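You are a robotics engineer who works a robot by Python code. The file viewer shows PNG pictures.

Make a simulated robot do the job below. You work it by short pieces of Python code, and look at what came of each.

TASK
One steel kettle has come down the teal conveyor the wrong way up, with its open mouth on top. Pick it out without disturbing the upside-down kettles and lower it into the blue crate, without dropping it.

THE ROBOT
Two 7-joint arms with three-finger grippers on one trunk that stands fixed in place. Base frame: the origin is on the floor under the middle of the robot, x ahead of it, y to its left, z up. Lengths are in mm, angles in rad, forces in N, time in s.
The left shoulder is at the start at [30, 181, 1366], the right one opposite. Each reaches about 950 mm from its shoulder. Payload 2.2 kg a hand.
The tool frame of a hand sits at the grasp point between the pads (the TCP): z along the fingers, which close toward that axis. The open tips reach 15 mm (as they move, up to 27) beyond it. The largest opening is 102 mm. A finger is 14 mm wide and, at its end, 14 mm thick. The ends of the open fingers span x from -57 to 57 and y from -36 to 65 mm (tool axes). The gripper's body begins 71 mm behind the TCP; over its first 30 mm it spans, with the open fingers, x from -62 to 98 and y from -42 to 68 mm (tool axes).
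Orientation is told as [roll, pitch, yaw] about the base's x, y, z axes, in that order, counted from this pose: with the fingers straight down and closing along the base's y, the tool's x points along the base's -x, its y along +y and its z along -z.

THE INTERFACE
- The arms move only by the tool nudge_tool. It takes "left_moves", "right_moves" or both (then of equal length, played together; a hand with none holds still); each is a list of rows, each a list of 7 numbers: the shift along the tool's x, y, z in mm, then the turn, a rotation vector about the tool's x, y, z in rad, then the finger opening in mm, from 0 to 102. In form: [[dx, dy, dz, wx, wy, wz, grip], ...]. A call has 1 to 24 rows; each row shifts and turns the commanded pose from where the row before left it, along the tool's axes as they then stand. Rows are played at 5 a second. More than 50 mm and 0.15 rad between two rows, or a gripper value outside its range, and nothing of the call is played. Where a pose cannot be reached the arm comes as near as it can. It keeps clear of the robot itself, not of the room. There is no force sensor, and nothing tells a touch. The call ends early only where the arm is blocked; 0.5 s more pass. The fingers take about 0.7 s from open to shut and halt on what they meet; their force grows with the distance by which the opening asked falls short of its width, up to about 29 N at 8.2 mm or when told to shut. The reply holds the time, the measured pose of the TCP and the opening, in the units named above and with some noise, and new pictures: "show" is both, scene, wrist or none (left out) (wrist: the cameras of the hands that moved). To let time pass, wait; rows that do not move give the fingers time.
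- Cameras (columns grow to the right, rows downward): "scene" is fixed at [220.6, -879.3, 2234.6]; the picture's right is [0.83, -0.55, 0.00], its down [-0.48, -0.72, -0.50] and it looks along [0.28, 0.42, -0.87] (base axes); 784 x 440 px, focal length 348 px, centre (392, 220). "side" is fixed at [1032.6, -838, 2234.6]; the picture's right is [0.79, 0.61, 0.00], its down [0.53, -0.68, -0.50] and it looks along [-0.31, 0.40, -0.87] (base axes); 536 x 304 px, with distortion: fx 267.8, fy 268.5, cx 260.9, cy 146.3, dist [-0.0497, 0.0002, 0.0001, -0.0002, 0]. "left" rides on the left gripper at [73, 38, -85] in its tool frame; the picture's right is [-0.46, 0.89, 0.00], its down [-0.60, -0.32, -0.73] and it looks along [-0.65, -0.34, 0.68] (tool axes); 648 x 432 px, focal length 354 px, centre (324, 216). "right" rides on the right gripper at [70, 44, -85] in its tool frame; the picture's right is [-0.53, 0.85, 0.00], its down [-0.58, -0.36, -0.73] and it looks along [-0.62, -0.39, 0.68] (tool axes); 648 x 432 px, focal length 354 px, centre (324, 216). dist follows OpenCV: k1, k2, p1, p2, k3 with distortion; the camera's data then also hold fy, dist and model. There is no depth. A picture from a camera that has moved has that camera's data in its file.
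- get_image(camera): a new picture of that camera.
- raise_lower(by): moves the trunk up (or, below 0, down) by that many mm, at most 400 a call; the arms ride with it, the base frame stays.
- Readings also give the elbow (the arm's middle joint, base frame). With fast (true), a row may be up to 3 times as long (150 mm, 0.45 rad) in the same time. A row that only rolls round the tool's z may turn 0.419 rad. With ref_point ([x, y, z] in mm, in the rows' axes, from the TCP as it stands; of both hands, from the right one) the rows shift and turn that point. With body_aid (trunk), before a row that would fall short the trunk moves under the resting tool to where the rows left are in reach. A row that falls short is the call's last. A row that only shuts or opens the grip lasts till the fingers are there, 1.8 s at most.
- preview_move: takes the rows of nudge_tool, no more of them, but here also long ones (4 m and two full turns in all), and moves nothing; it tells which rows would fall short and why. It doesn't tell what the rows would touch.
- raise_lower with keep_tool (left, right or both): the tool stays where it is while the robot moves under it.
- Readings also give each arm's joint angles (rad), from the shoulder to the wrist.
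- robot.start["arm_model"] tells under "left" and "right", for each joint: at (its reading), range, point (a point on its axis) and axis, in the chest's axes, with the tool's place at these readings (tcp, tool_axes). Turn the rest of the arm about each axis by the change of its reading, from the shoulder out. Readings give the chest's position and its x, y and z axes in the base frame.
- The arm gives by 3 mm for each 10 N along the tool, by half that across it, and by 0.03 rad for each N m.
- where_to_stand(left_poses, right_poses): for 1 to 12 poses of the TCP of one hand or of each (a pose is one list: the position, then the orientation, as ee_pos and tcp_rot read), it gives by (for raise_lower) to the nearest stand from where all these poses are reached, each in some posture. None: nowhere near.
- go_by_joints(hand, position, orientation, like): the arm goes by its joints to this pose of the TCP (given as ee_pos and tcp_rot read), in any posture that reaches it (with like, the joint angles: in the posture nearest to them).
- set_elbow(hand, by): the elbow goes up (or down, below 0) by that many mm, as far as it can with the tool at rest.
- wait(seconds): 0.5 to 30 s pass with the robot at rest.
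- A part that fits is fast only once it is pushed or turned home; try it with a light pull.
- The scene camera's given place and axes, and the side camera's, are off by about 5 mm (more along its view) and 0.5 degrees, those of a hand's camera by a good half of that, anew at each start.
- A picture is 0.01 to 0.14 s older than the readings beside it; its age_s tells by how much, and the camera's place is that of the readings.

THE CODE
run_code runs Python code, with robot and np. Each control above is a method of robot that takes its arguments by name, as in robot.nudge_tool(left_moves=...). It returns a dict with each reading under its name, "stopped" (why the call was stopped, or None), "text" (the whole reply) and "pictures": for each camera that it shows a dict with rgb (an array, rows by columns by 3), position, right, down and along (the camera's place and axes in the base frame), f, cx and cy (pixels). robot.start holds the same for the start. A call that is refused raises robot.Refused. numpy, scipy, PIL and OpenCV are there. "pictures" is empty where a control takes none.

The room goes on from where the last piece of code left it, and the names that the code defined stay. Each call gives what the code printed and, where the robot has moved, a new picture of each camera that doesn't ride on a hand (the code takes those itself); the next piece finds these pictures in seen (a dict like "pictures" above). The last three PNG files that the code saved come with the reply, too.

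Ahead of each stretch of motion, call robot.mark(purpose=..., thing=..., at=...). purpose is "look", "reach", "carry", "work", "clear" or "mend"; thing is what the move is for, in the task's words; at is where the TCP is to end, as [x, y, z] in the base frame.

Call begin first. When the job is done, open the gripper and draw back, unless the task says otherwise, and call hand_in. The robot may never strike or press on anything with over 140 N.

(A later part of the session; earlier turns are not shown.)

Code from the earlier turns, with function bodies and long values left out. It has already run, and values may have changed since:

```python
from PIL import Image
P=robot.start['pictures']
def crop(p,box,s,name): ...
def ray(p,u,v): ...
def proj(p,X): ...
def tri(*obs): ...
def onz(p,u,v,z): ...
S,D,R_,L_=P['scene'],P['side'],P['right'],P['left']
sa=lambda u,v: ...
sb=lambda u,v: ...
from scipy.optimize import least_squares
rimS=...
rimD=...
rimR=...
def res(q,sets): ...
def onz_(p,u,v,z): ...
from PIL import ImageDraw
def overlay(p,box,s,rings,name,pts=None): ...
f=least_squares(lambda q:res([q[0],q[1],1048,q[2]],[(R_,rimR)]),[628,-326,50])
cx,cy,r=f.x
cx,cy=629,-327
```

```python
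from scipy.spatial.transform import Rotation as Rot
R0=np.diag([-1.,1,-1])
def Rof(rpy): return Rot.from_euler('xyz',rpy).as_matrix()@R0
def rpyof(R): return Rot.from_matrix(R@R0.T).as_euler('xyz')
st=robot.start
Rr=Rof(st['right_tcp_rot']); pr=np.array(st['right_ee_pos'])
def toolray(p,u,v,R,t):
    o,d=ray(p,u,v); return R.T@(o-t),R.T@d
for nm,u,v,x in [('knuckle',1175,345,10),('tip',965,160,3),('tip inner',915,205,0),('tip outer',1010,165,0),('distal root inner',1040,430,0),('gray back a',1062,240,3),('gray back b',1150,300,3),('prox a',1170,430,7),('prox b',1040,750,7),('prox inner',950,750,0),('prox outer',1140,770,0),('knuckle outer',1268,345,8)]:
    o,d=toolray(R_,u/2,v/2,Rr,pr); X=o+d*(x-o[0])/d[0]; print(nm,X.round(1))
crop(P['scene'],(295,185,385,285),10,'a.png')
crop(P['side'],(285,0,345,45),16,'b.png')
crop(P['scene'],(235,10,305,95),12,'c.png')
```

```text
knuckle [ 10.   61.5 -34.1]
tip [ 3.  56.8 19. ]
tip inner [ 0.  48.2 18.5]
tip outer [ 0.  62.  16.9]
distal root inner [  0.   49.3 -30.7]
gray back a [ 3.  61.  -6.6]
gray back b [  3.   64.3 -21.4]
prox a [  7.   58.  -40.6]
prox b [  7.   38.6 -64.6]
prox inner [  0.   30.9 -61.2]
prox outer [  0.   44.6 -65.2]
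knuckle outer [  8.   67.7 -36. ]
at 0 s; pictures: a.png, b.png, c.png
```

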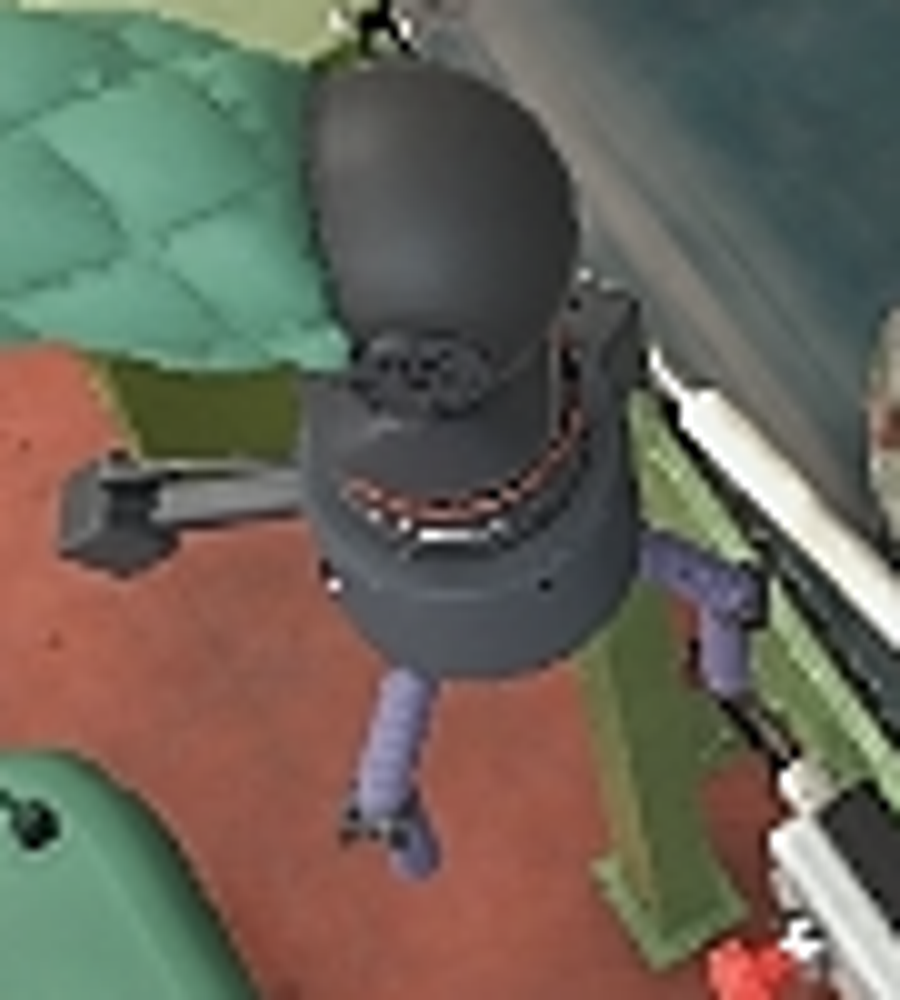

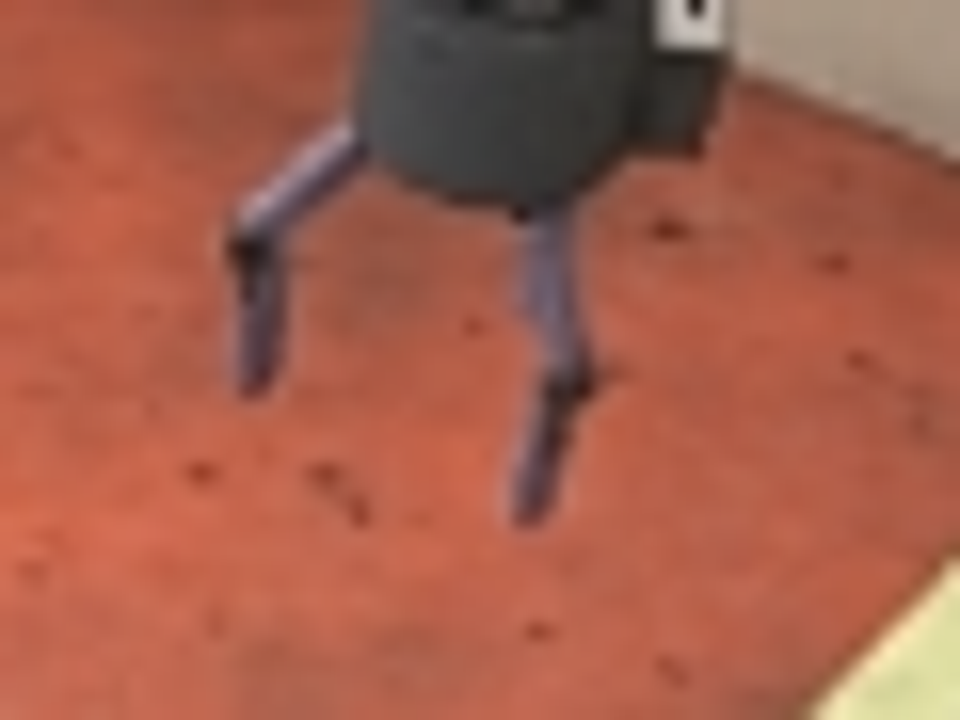

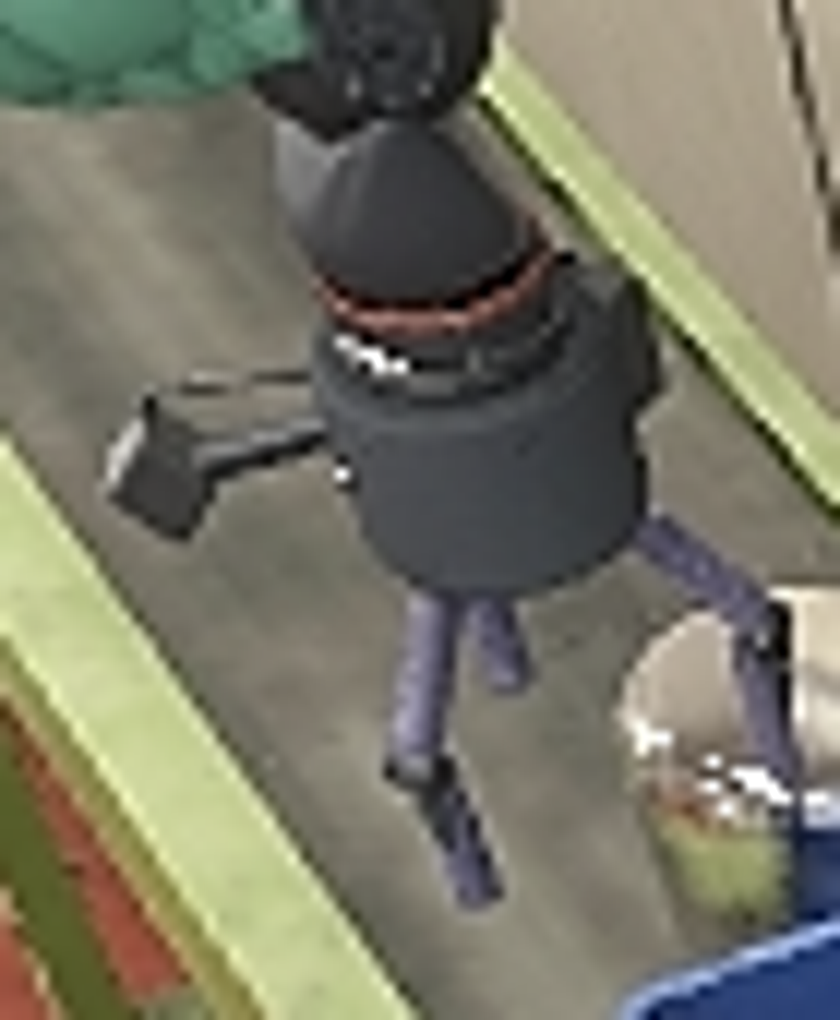

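```python
def handR(phi,tilt,inner):
    # phi: outward direction at the pinch; inner: tool angle of the finger that goes inside
    o=np.array([np.cos(phi),np.sin(phi),0]); z=o*np.sin(tilt)+np.array([0,0,-np.cos(tilt)])
    dn=-(o*np.cos(tilt)+np.array([0,0,np.sin(tilt)]))
    e2=np.cross(z,dn); a=np.radians(inner)
    x=dn*np.cos(a)-e2*np.sin(a); y=dn*np.sin(a)+e2*np.cos(a)
    return np.c_[x,y,z]
def rows_from(p,R,poses):
    out=[]
    for q,Q,g in poses:
        out.append([*(R.T@(q-p)),*Rot.from_matrix(R.T@Q).as_rotvec(),g]); p,R=q,Q
    return [[float(a) for a in r] for r in out]
pl=np.array(st['left_ee_pos']); Rl=Rof(st['left_tcp_rot'])
K=np.array([629,-331,1048.])
for inner in (90,330):
  for ph in (-40,):
    phi=np.radians(ph); tilt=np.radians(40)
    G=handR(phi,tilt,inner); o=np.array([np.cos(phi),np.sin(phi),0])
    g=K+o*60+[0,0,-8]
    G2=handR(np.radians(10),tilt,inner); g2=np.array([700,330,1050.])+60*np.array([np.cos(.17),np.sin(.17),0])
    print(inner,ph,np.degrees(Rot.from_matrix(Rl.T@G).magnitude()),rpyof(G).round(3), 'wrist dist',np.linalg.norm(g-228*G[:,2]-[30,181,1366]))
    r=robot.preview_move(left_moves=rows_from(pl,Rl,[(g-110*G[:,2],G,60),(g,G,60),(g+[0,0,220],G,0),(g2+[0,0,220],G2,0),(g2,G2,0)]))
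    print(r['text'])
    print(robot.where_to_stand(left_poses=[[*g,*rpyof(G)],[*(g+[0,0,220]),*rpyof(G)],[*g2,*rpyof(G2)]])['text'])
```

```text
90 -40 63.280211197307494 [-0.698 -0.     0.873] wrist dist 717.5898569496075
every row is in reach
by: None
330 -40 79.45943285544232 [ 0.397 -0.59  -1.344] wrist dist 717.5898569496075
every row is in reach
by: None
at 0 s; pictures: scene, side
```

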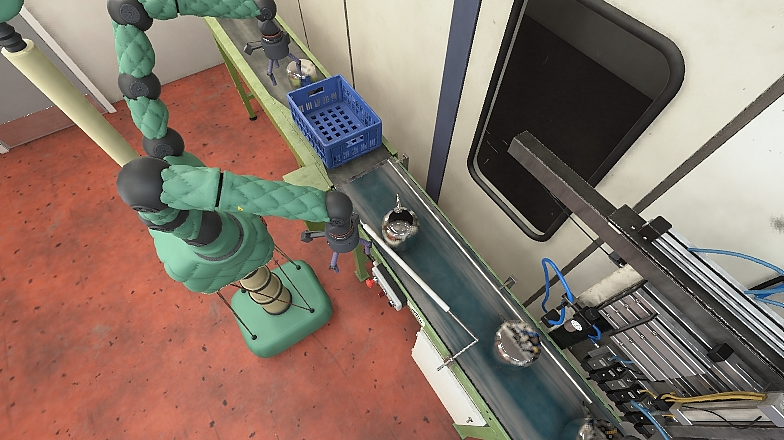

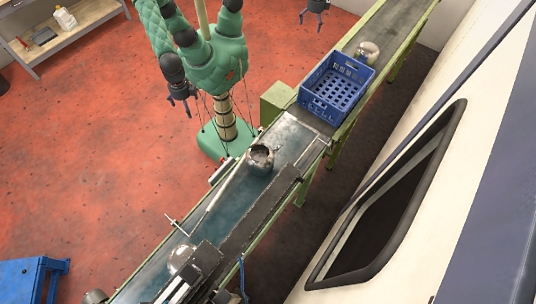

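```python
for td in (40,45,50):
    phi=np.radians(-40); tilt=np.radians(td)
    G=handR(phi,tilt,90); o=np.array([np.cos(phi),np.sin(phi),0])
    g=K+o*58+[0,0,-7]
    G2=handR(np.radians(10),tilt,90); g2=np.array([700,330,1050.])+60*np.array([np.cos(.17),np.sin(.17),0])
    print('tilt',td,np.linalg.norm(g-228*G[:,2]-[30,181,1366]))
    for nm,q,Q in [('grasp',g,G),('lift',g+[0,0,220],G),('pre',g-110*G[:,2],G),('place',g2,G2)]:
        print(nm,robot.where_to_stand(left_poses=[[*q,*rpyof(Q)]])['text'])
    for ex in (10,20,30):
        r=robot.preview_move(left_moves=rows_from(pl,Rl,[(g-110*G[:,2],G,60),(g+o*ex,G,60)]))
        print(ex,r['text'])
```

```text
tilt 40 715.4242586414745
grasp by: None
lift by: None
pre by: 0.0
place by: -100.0
10 every row is in reach
20 left hand would fall short: row 2 (row 2: the arm is stretched; short by 9.0 mm and 0.0 rad; the last pose is in reach with the trunk moved by -50.0 mm; with body_aid the robot looks for a place from which the rows are in reach)
30 left hand would fall short: row 2 (row 2: the arm is stretched; short by 20.0 mm and 0.0 rad; no clear posture reaches the last pose from here; with body_aid the robot looks for a place from which the rows are in reach)
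tilt 45 704.0984169717665
grasp by: -100.0
lift by: 0.0
pre by: 0.0
place by: -100.0
10 every row is in reach
20 every row is in reach
30 left hand would fall short: row 2 (row 2: joint 2 at its end (1 is at the shoulder); short by 6.0 mm and 0.0 rad; the last pose is in reach with the trunk moved by -50.0 mm; with body_aid the robot looks for a place from which the rows are in reach)
tilt 50 694.6587722307011
grasp by: -100.0
lift by: 0.0
pre by: -100.0
place by: -100.0
10 every row is in reach
20 every row is in reach
30 every row is in reach
at 0 s; pictures: scene, side
```

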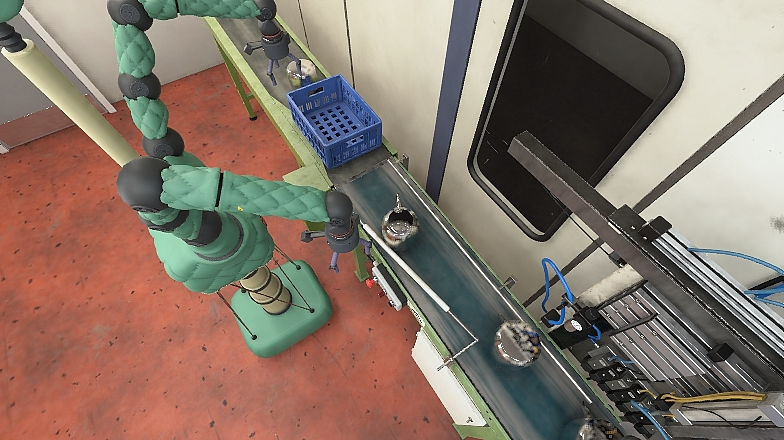

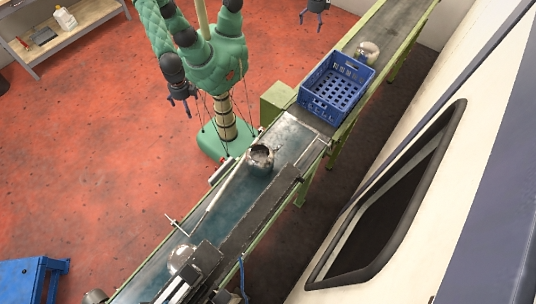

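```python
from scipy.spatial.transform import Slerp
from scipy.interpolate import CubicSpline, PchipInterpolator
def ease(n,a=0.3):
    t=(np.arange(n)+.5)/n; v=np.minimum(1,np.minimum(t,1-t)/a); v=np.sin(v*np.pi/2); return np.cumsum(v)/v.sum()
def line(p,R,q,Q,g0,g1,n,a=0.3):
    sl=Slerp([0,1],Rot.from_matrix([R,Q]))
    return [(p+(q-p)*s,sl(min(s,1)).as_matrix(),g0+(g1-g0)*min(s,1)) for s in ease(n,a)]
def chk(rows):
    a=np.array(rows); return len(a),np.linalg.norm(a[:,:3],axis=1).max().round(1),np.linalg.norm(a[:,3:6],axis=1).max().round(3)
phi=np.radians(-40); tilt=np.radians(44)
G=handR(phi,tilt,90); o=np.array([np.cos(phi),np.sin(phi),0])
g=K+o*59+[0,0,-7]; pre=g-105*G[:,2]
print(pre)
robot.mark(purpose='reach',thing='steel kettle with its open mouth on top',at=[float(a) for a in g])
r=robot.raise_lower(by=-100); print(r['text'])
pc=np.array(r['left_ee_pos']); Rc=Rof(r['left_tcp_rot'])
poses=line(pc,Rc,pre,G,100,60,17)
rows=rows_from(pc,Rc,poses); print(chk(rows))
pv=robot.preview_move(left_moves=rows); print(pv['text'])
if 'every row' in pv['text']:
    r=robot.nudge_tool(left_moves=rows,show='wrist'); print(r['text'])
    pc,Rc=pre.copy(),G.copy()
    W1=r['pictures']['left']
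    Image.fromarray(W1['rgb']).resize((1296,864),Image.BICUBIC).save('a.png')
```

```text
[ 618.32200777 -322.04010065 1116.53067904]
clock: 1.9
left_ee_pos: [502.4, 252.1, 1297.0]
left_tcp_rot: [0.002, 0.004, 0.0]
left_width: 100.2
left_joint angles: [-0.049, 0.257, -0.003, 1.665, -0.368, 1.262, 0.169]
left_elbow: [161.8, 297.7, 1599.8]
right_ee_pos: [342.7, -473.8, 1245.1]
right_tcp_rot: [0.003, 0.001, 0.0]
right_width: 99.5
right_joint angles: [0.576, -0.093, 0.15, 1.836, -0.332, 1.073, -0.443]
right_elbow: [58.2, -327.7, 1609.8]
trunk travel left (down, up): [-350.0, 190.0]
chest position: [3.9, -1.5, 1264.4]
chest axes: [[1.0, 0.0, -0.0022], [0.0, 1.0, 0.0005], [0.0022, -0.0005, 1.0]]
(17, np.float64(46.0), np.float64(0.086))
every row is in reach
clock: 5.9
left_ee_pos: [619.2, -322.4, 1117.5]
left_tcp_rot: [-0.768, 0.0, 0.871]
left_width: 58.0
left_joint angles: [-0.688, 0.895, 0.518, 0.979, -0.846, 0.272, 2.222]
left_elbow: [291.8, 14.9, 1441.2]
right_ee_pos: [344.2, -474.5, 1244.4]
right_tcp_rot: [0.003, 0.001, 0.0]
right_width: 99.5
right_joint angles: [0.574, -0.098, 0.152, 1.841, -0.333, 1.073, -0.44]
right_elbow: [56.5, -325.0, 1610.2]
left joints allow a turn about the tool's z of: [5.411, -1.047]
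trunk travel left (down, up): [-350.0, 190.0]
chest position: [2.2, -3.7, 1266.0]
chest axes: [[1.0, 0.0, -0.0027], [0.0, 1.0, 0.0023], [0.0027, -0.0023, 1.0]]
at 6 s; pictures: scene, side, a.png
```

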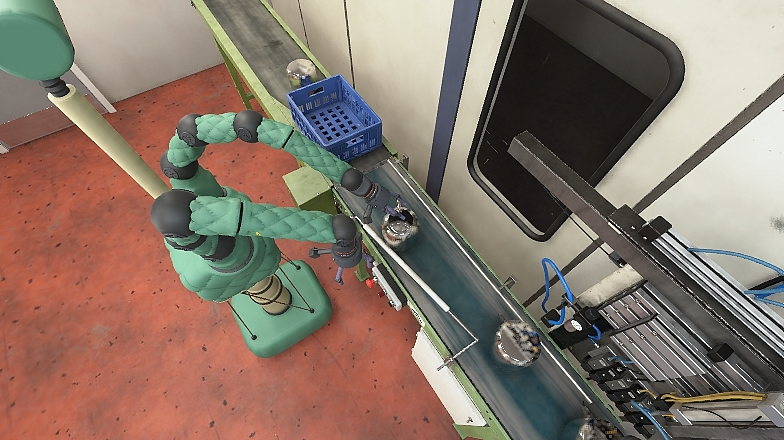

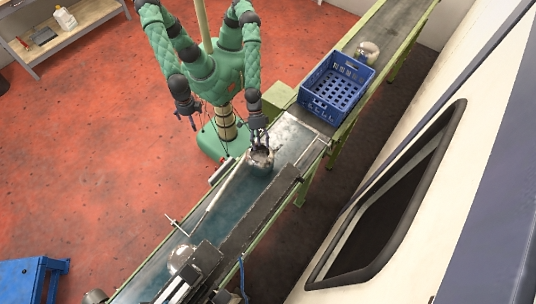

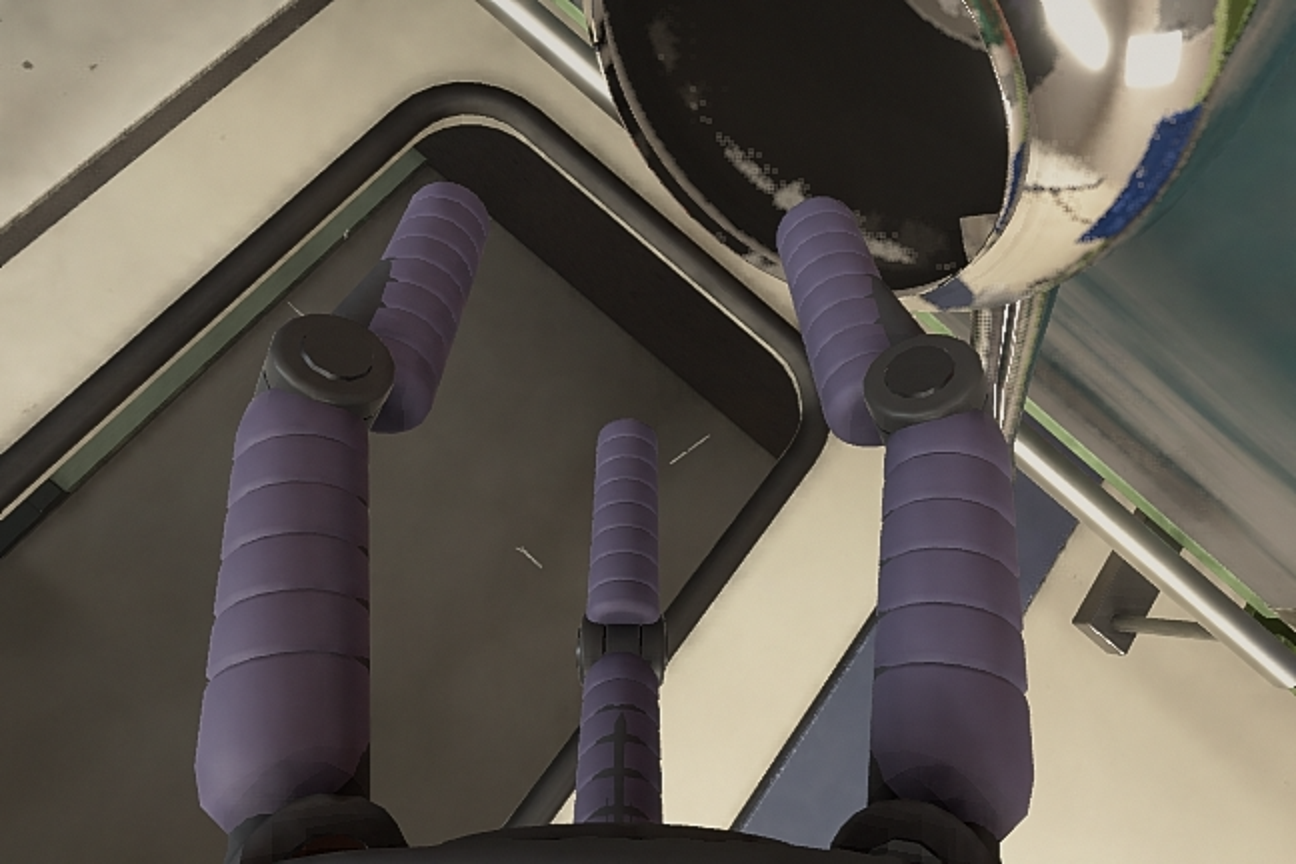

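```python
print({a:b for a,b in W1.items() if a!='rgb'})
im=(255*(W1['rgb']/255.)**0.7).astype(np.uint8)
crop(im,(280,0,648,190),4,'a.png')
W1b=dict(W1); W1b['rgb']=im
cx,cy=629,-331
overlay(W1b,(280,0,648,190),4,[(cx,cy,1048,46),(cx,cy,1035,60),(cx,cy,1015,70),(cx,cy,970,76)],'b.png')
```

```text
{'position': array([ 506.4, -323.2, 1152.2]), 'right': array([-0.188 ,  0.7641, -0.6172]), 'down': array([0.1735, 0.6443, 0.7448]), 'along': array([ 0.9668,  0.0329, -0.2537]), 'f': 354.2, 'cx': 324.0, 'cy': 216.0, 'age_s': 0.03}
at 6 s; pictures: a.png, b.png
```

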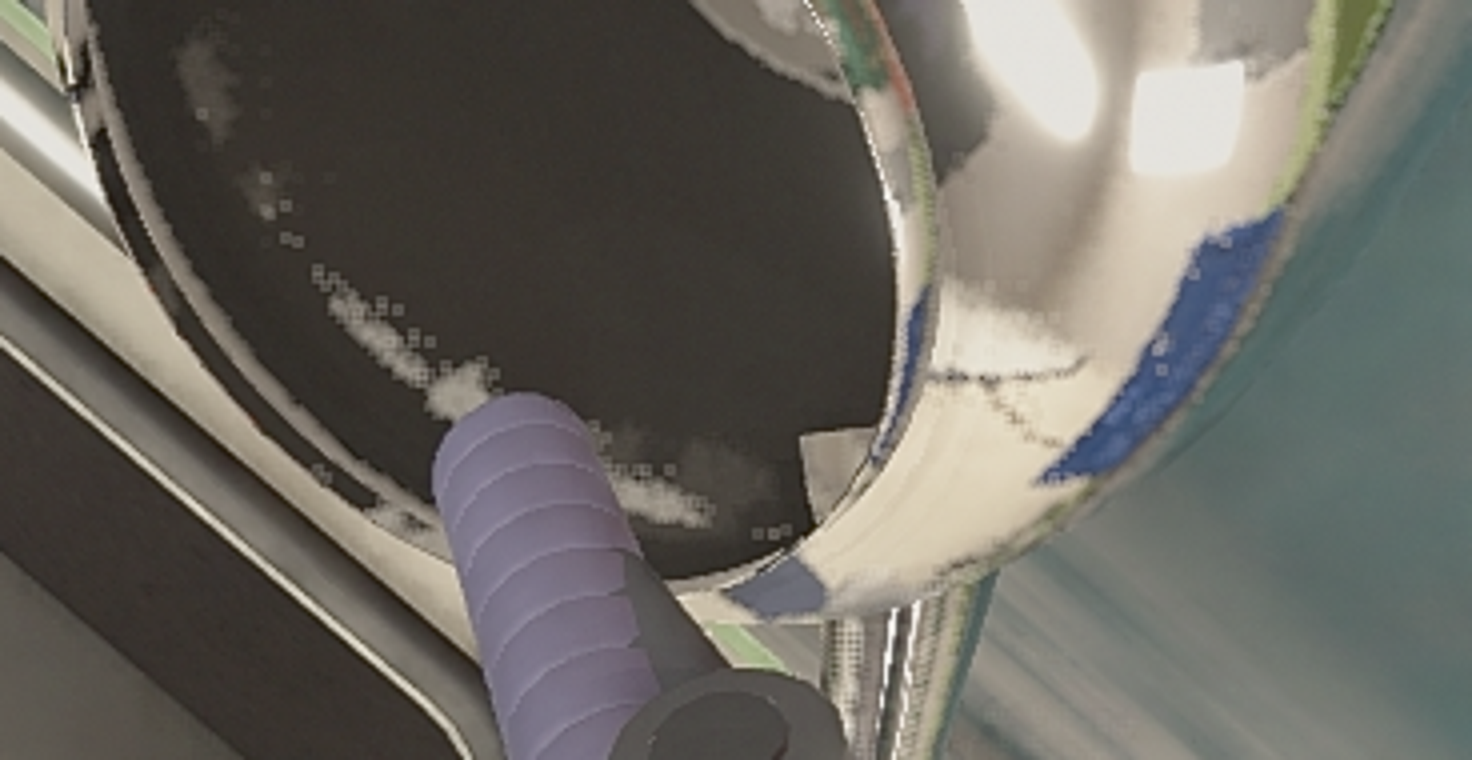

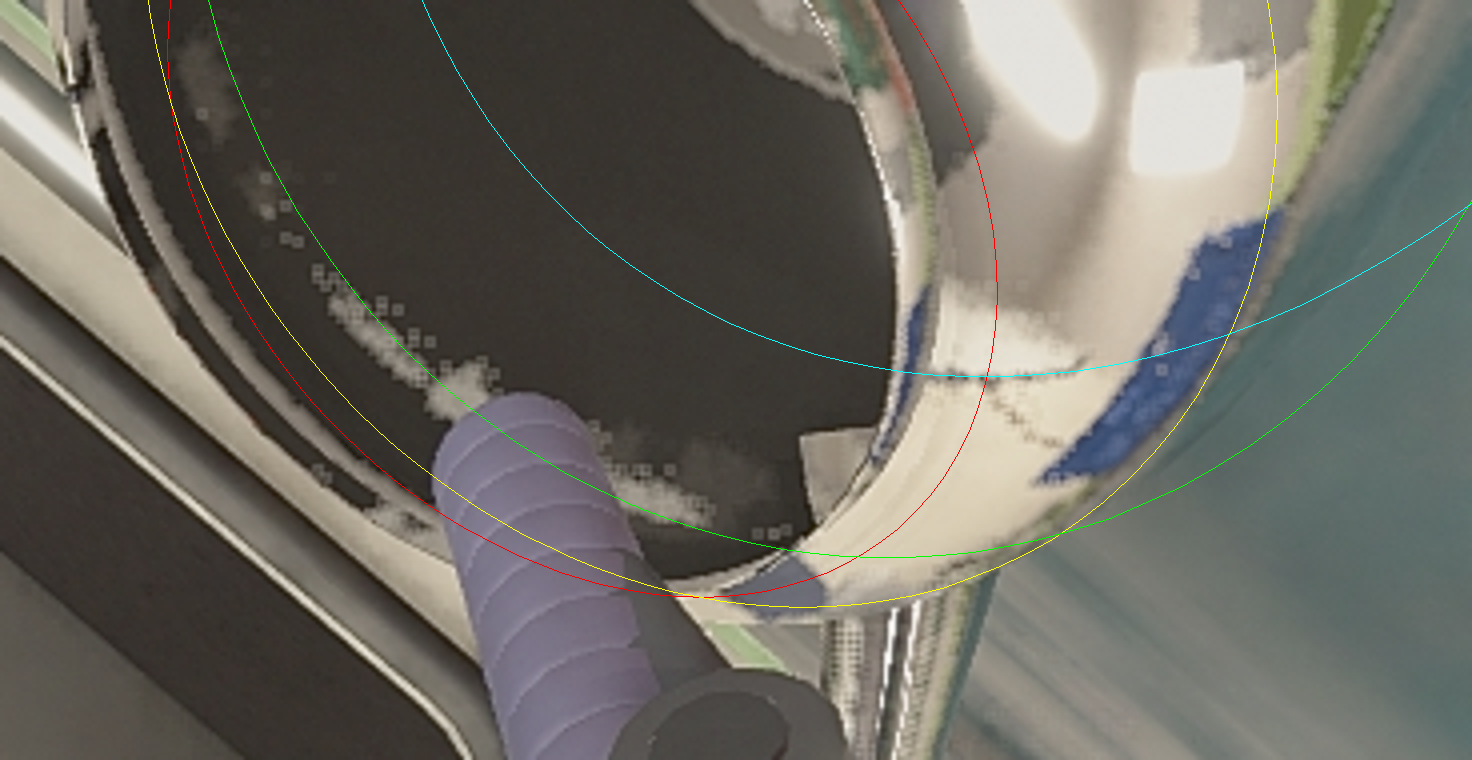

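```python
rimW=[(280+u/4,v/4) for u,v in [(805,0),(850,90),(880,170),(895,250),(890,390),(868,462),(800,545),(720,585),(75,100),(120,240),(180,340),(270,445),(370,520),(440,555)]]
for z in (1044,1048,1052,1056,1060):
    f=least_squares(lambda q:res([q[0],q[1],z,q[2]],[(W1,rimW)]),[628,-326,50])
    oth=[least_squares(lambda q:res([q[0],q[1],z,f.x[2]],[s]),[628,-326]).x.round(1) for s in [(S,rimS),(D,rimD),(R_,rimR)]]
    print(z,f.x.round(1),np.abs(f.fun).mean().round(2),oth)
z=1052
f=least_squares(lambda q:res([q[0],q[1],z,q[2]],[(W1,rimW)]),[628,-326,50]); cx,cy,rr=f.x
sil=[(280+u/4,v/4) for u,v in [(720,622),(800,620),(900,605),(1000,565),(1080,515),(1180,455),(1260,375),(1340,260),(1420,130)]]
import matplotlib; matplotlib.use('Agg'); import matplotlib.pyplot as plt
plt.figure(figsize=(9,9))
for u,v in sil:
    zs=np.linspace(930,1056,100); X=np.array([onz_(W1,u,v,zz) for zz in zs]); plt.plot(np.hypot(X[:,0]-cx,X[:,1]-cy),zs)
for u,v in [(940,230),(935,350),(905,70)]:
    zs=np.linspace(1040,1056,10); X=np.array([onz_(W1,280+u/4,v/4,zz) for zz in zs]); plt.plot(np.hypot(X[:,0]-cx,X[:,1]-cy),zs,'k:')
plt.plot([rr],[z],'ro'); plt.xlim(30,110); plt.ylim(975,1060); plt.gca().set_aspect('equal'); plt.grid(); plt.savefig('a.png')
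```

```text
1044 [ 642.8 -340.8   52.8] 0.3 [array([ 628.2, -327.4]), array([ 631.6, -330.4]), array([ 636.6, -342. ])]
1048 [ 637.7 -340.2   50.8] 0.29 [array([ 627.1, -328.6]), array([ 632.3, -331.6]), array([ 632.1, -341.2])]
1052 [ 632.7 -339.5   48.8] 0.27 [array([ 626. , -329.9]), array([ 633. , -332.7]), array([ 627.6, -340.3])]
1056 [ 627.6 -338.9   46.9] 0.26 [array([ 624.9, -331.3]), array([ 633.8, -334. ]), array([ 623.1, -339.5])]
1060 [ 622.6 -338.2   44.9] 0.25 [array([ 623.7, -332.7]), array([ 634.6, -335.2]), array([ 618.6, -338.7])]
Traceback (most recent call last):
  File "code12", line 10, in <module>
    import matplotlib; matplotlib.use('Agg'); import matplotlib.pyplot as plt
    ^^^^^^^^^^^^^^^^^
ModuleNotFoundError: No module named 'matplotlib'
at 6 s; pictures: none, as the robot has not moved
```

```python
z=1055
f=least_squares(lambda q:res([q[0],q[1],z,q[2]],[(W1,rimW)]),[628,-326,50]); cx,cy,rr=f.x; print(f.x)
im=Image.new('RGB',(1000,1000),'white'); d=ImageDraw.Draw(im)
T=lambda r_,z_:((r_-20)*10,(1070-z_)*10)
for a in range(20,121,10): d.line([T(a,970),T(a,1070)],fill='#ccc'); d.text(T(a,1069),str(a),fill='black')
for a in range(970,1071,10): d.line([T(20,a),T(120,a)],fill='#ccc'); d.text(T(21,a),str(a),fill='black')
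for u,v in sil:
    zs=np.linspace(930,1060,100); X=np.array([onz_(W1,u,v,zz) for zz in zs]); d.line([T(a,b) for a,b in zip(np.hypot(X[:,0]-cx,X[:,1]-cy),zs)],fill='blue')
for u,v in [(940,230),(935,350),(905,70)]:
    zs=np.linspace(1040,1056,10); X=np.array([onz_(W1,280+u/4,v/4,zz) for zz in zs]); d.line([T(a,b) for a,b in zip(np.hypot(X[:,0]-cx,X[:,1]-cy),zs)],fill='green')
for u,v in [(75,100),(120,240)]:
    zs=np.linspace(1000,1056,10); X=np.array([onz_(W1,280+u/4,v/4,zz) for zz in zs]); d.line([T(a,b) for a,b in zip(np.hypot(X[:,0]-cx,X[:,1]-cy),zs)],fill='orange')
a=T(rr,z); d.ellipse([a[0]-4,a[1]-4,a[0]+4,a[1]+4],fill='red'); im.save('a.png')
```

```text
[ 628.91012644 -339.03368993   47.38730597]
at 6 s; pictures: a.png
```

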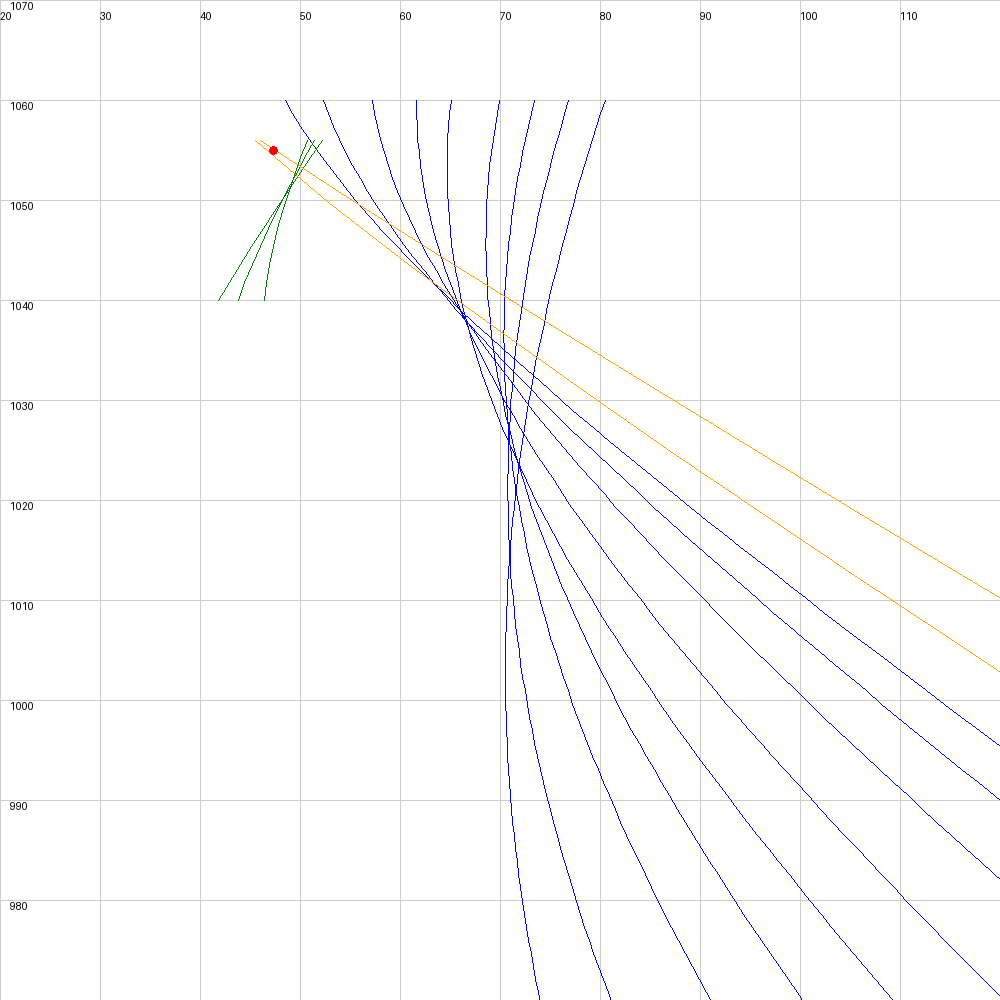

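```python
K=np.array([629,-339,1055.])
phi=np.radians(-40); tilt=np.radians(41)
G=handR(phi,tilt,90); o=np.array([np.cos(phi),np.sin(phi),0])
g=K+o*60+[0,0,-10.5]
off=np.array(r['left_ee_pos'])-pc; print('offset',off)
gc=g-off
d0=pc-gc; along=d0@G[:,2]; lat=d0-along*G[:,2]; print(along,lat)
sl=Slerp([0,1],Rot.from_matrix([Rc,G]))
poses=[]
for s in ease(7,0.4):
    k=min(1,s/0.55); k=k*k*(3-2*k)
    poses.append((gc+G[:,2]*along*(1-s)+lat*(1-k),sl(k).as_matrix(),60))
rows=rows_from(pc,Rc,poses); print(chk(rows))
pv=robot.preview_move(left_moves=rows); print(pv['text'])
if 'every row' in pv['text']:
    robot.mark(purpose='reach',thing='steel kettle with its open mouth on top',at=[float(a) for a in g])
    r=robot.nudge_tool(left_moves=rows,show='wrist'); print(r['text'],g)
    pc,Rc=gc.copy(),G.copy()
    W2=r['pictures']['left']
    W2b=dict(W2); W2b['rgb']=(255*(W2['rgb']/255.)**0.7).astype(np.uint8)
    overlay(W2b,(0,0,648,432),2,[(K[0],K[1],1055,47.4),(K[0],K[1],1038,66)],'a.png')
```

```text
offset [ 0.87799223 -0.35989935  0.96932096]
-106.38286056611574 [-2.29779262 10.30490055 -7.28816404]
(7, np.float64(21.9), np.float64(0.027))
every row is in reach
clock: 8.7
left_ee_pos: [674.2, -377.7, 1047.0]
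left_tcp_rot: [-0.718, 0.0, 0.872]
left_width: 58.0
left_joint angles: [-0.668, 1.449, 0.143, 0.63, -0.485, 0.447, 1.833]
left_elbow: [326.0, -44.7, 1323.4]
right_ee_pos: [344.2, -474.6, 1244.4]
right_tcp_rot: [0.003, 0.001, 0.0]
right_width: 99.5
right_joint angles: [0.574, -0.099, 0.152, 1.843, -0.335, 1.073, -0.438]
right_elbow: [55.0, -325.9, 1611.2]
left joints allow a turn about the tool's z of: [4.887, -1.222]
trunk travel left (down, up): [-350.0, 190.0]
chest position: [2.4, -4.0, 1266.0]
chest axes: [[1.0, 0.0, -0.0028], [0.0, 1.0, 0.0026], [0.0028, -0.0026, 1.0]] [ 674.96266659 -377.56725658 1044.5       ]
at 9 s; pictures: scene, side, a.png
```

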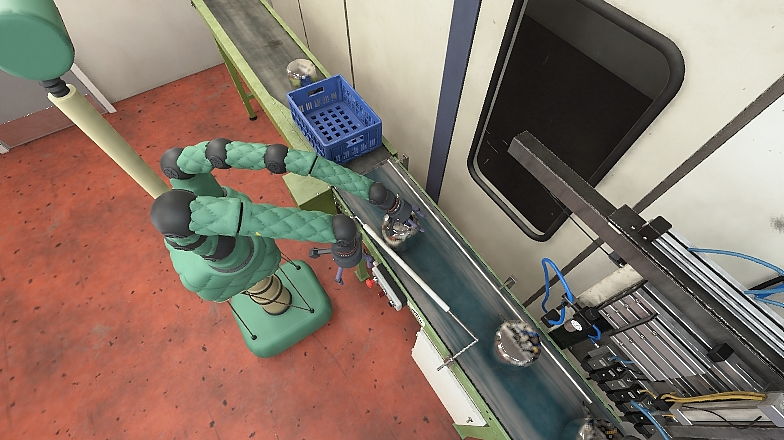

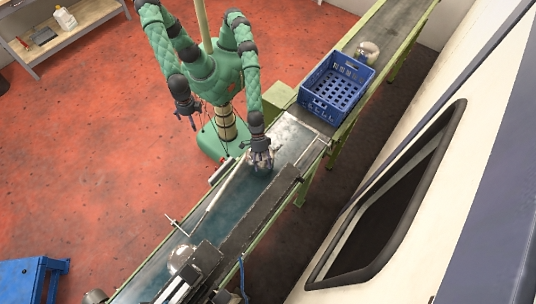

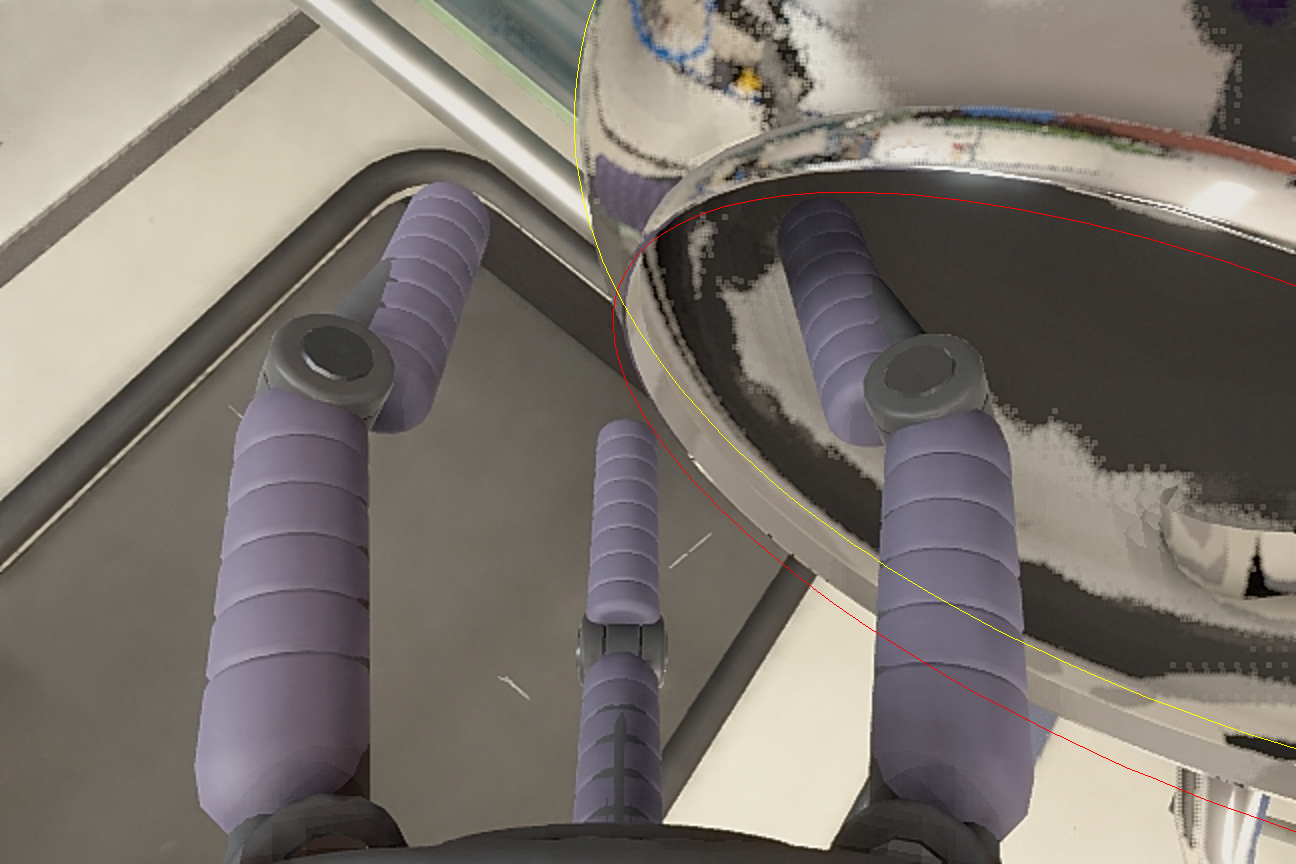

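```python
rimW2=[(u/2,v/2) for u,v in [(1290,250),(1200,220),(1100,190),(1000,172),(900,166),(800,170),(720,192),(660,232),(630,285),(628,335),(650,400),(700,470),(780,545),(860,605),(1060,705),(1150,745),(1280,795)]]
def respx(q,sets):
    t=np.linspace(0,2*np.pi,2000); C=np.c_[q[0]+q[3]*np.cos(t),q[1]+q[3]*np.sin(t),q[2]+0*t]; out=[]
    for p,pts in sets:
        for u,v in pts:
            oo,dd=ray(p,u,v); V=C-oo; dist=np.linalg.norm(np.cross(V,dd),axis=1); out.append(dist.min()*np.sign(res(q,[(p,[(u,v)])])[0]))
    return np.array(out)
f=least_squares(respx,[629,-339,1053,47.4],args=([(W1,rimW),(W2,rimW2)],),diff_step=1e-4); print(f.x,f.fun.round(1))
Kn=f.x[:3]; pm=np.array(r['left_ee_pos']); Rm=Rof(r['left_tcp_rot'])
for a,b in [(f.x[3],0),(64/47.4*f.x[3],-15),(68.5/47.4*f.x[3],-30)]:
    print((Rm.T@(Kn+o*a+[0,0,b]-pm)).round(1))
```

```text
[ 634.29776782 -339.00939637 1050.38056317   49.00838374] [ 0.2 -0.1 -0.1 -0.2 -0.3 -0.  -0.1 -0.3  0.5  0.9  0.9  1.   0.5 -0.1
  0.7  0.6  0.6  0.5  0.3  0.1 -0.4 -1.  -1.2 -0.9 -0.2  0.2  0.2  0.4
 -1.  -0.5  0.4]
[-4.   2.6 -6.8]
[-4.  -0.4 15.8]
[-4.   5.9 30.2]
at 9 s; pictures: none, as the robot has not moved
```

```python
K=f.x[:3].copy(); RR=f.x[3]
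rows=[[-2,0,4,0,0,0,48],[-1.7,0,3,0,0,0,34],[0,0,0,0,0,0,20],[0,0,0,0,0,0,0]]
pc=pc+Rc@np.array([-3.7,0,7])
robot.mark(purpose='reach',thing='steel kettle with its open mouth on top',at=[float(a) for a in pc])
r=robot.nudge_tool(left_moves=rows,show='wrist'); print(r['text'])
W3=r['pictures']['left']
def bright(p):
    q=dict(p); q['rgb']=(255*(p['rgb']/255.)**0.7).astype(np.uint8); return q
overlay(bright(W3),(0,0,648,432),2,[(K[0],K[1],K[2],RR)],'a.png')
```

```text
clock: 10.5
left_ee_pos: [680.7, -374.6, 1043.6]
left_tcp_rot: [-0.708, -0.003, 0.868]
left_width: 15.2
left_joint angles: [-0.661, 1.491, 0.11, 0.599, -0.447, 0.476, 1.782]
left_elbow: [323.7, -43.0, 1316.8]
right_ee_pos: [344.1, -474.2, 1244.6]
right_tcp_rot: [0.003, 0.001, 0.0]
right_width: 99.5
right_joint angles: [0.574, -0.099, 0.152, 1.843, -0.333, 1.073, -0.44]
right_elbow: [55.0, -325.9, 1611.2]
left joints allow a turn about the tool's z of: [4.712, -1.222]
trunk travel left (down, up): [-350.0, 190.0]
chest position: [2.2, -3.6, 1266.0]
chest axes: [[1.0, 0.0001, -0.0027], [-0.0001, 1.0, 0.0022], [0.0027, -0.0022, 1.0]]
at 11 s; pictures: scene, side, a.png
```

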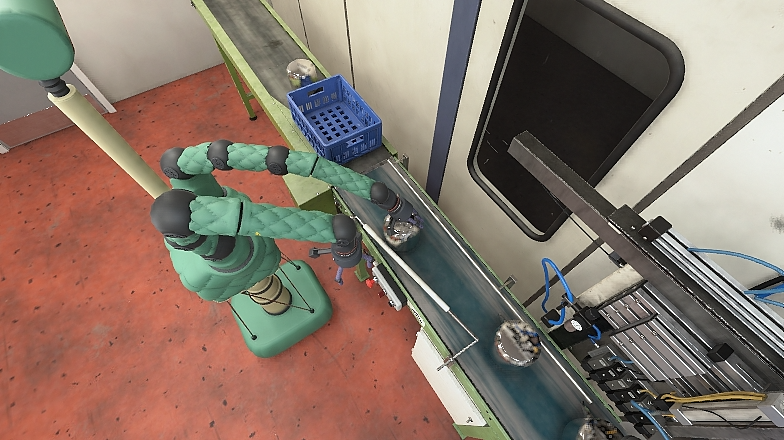

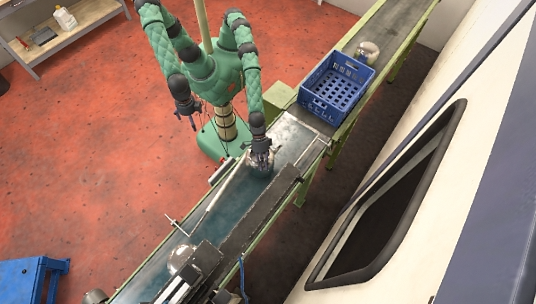

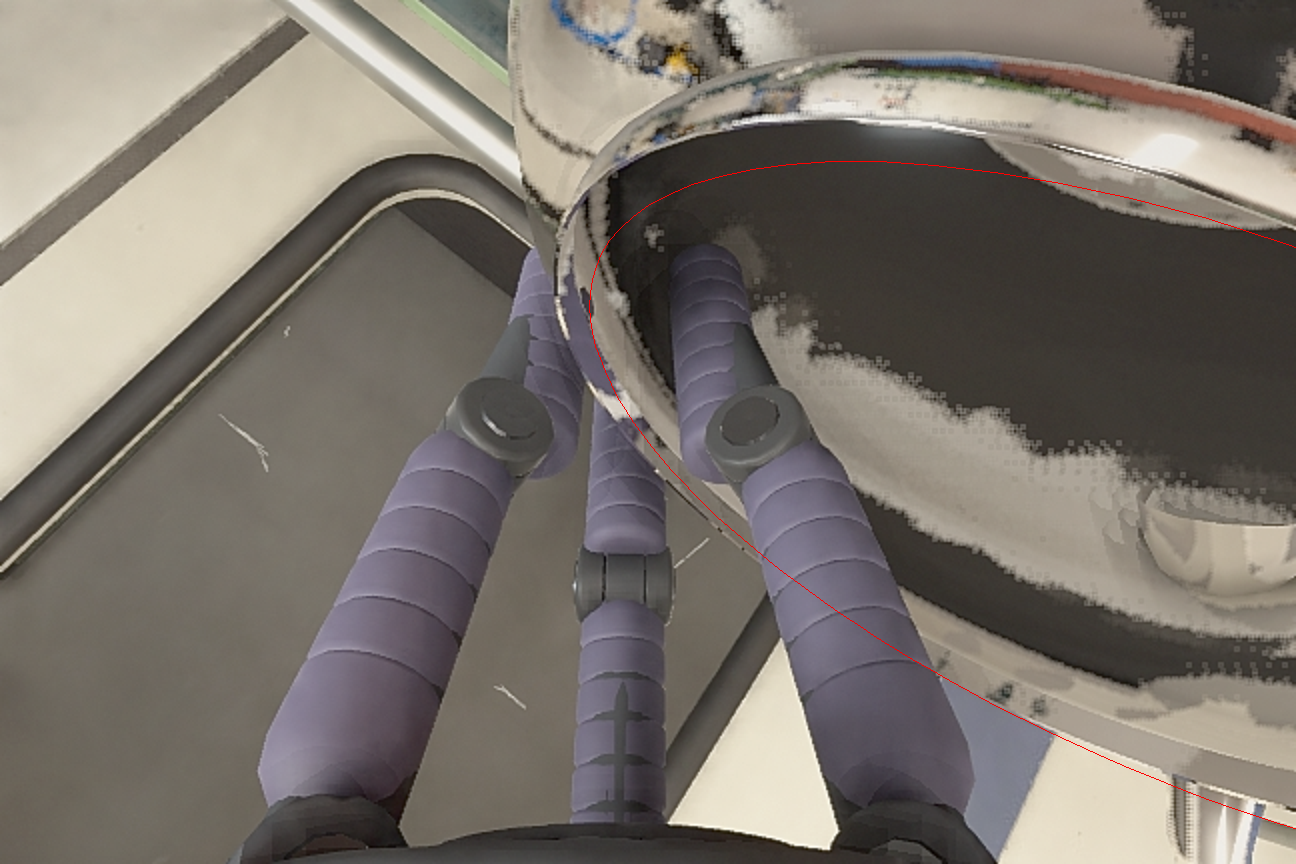

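```python
robot.mark(purpose='carry',thing='steel kettle with its open mouth on top',at=[757.,352.,1050.])
q=pc+[0,0,60]
rows=rows_from(pc,Rc,line(pc,Rc,q,Rc,0,0,5,0.45)); print(chk(rows))
r=robot.nudge_tool(left_moves=rows,show='both'); print(r['text']); pc=q
W4=r['pictures']['left']
Image.fromarray(bright(W4)['rgb']).resize((1296,864),Image.BICUBIC).save('a.png')
crop(r['pictures']['scene'],(350,160,450,270),9,'b.png')
rr_=robot.get_image(camera='right'); R4=rr_['pictures']['right']
Image.fromarray(R4['rgb']).resize((1296,864),Image.BICUBIC).save('c.png')
```

```text
(5, np.float64(17.6), np.float64(0.0))
clock: 12.0
left_ee_pos: [681.1, -376.8, 1100.0]
left_tcp_rot: [-0.718, 0.001, 0.871]
left_width: 13.3
left_joint angles: [-0.684, 1.396, 0.106, 0.639, -0.426, 0.524, 1.777]
left_elbow: [320.7, -38.6, 1356.1]
right_ee_pos: [344.4, -474.7, 1244.2]
right_tcp_rot: [0.003, 0.001, 0.0]
right_width: 99.5
right_joint angles: [0.572, -0.099, 0.152, 1.843, -0.335, 1.073, -0.438]
right_elbow: [52.5, -323.2, 1608.5]
left joints allow a turn about the tool's z of: [4.712, -1.222]
trunk travel left (down, up): [-350.0, 190.0]
chest position: [3.5, -3.0, 1264.9]
chest axes: [[1.0, 0.0, -0.0031], [0.0, 1.0, 0.0028], [0.0031, -0.0028, 1.0]]
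at 12 s; pictures: scene, side, a.png, b.png, c.png
```

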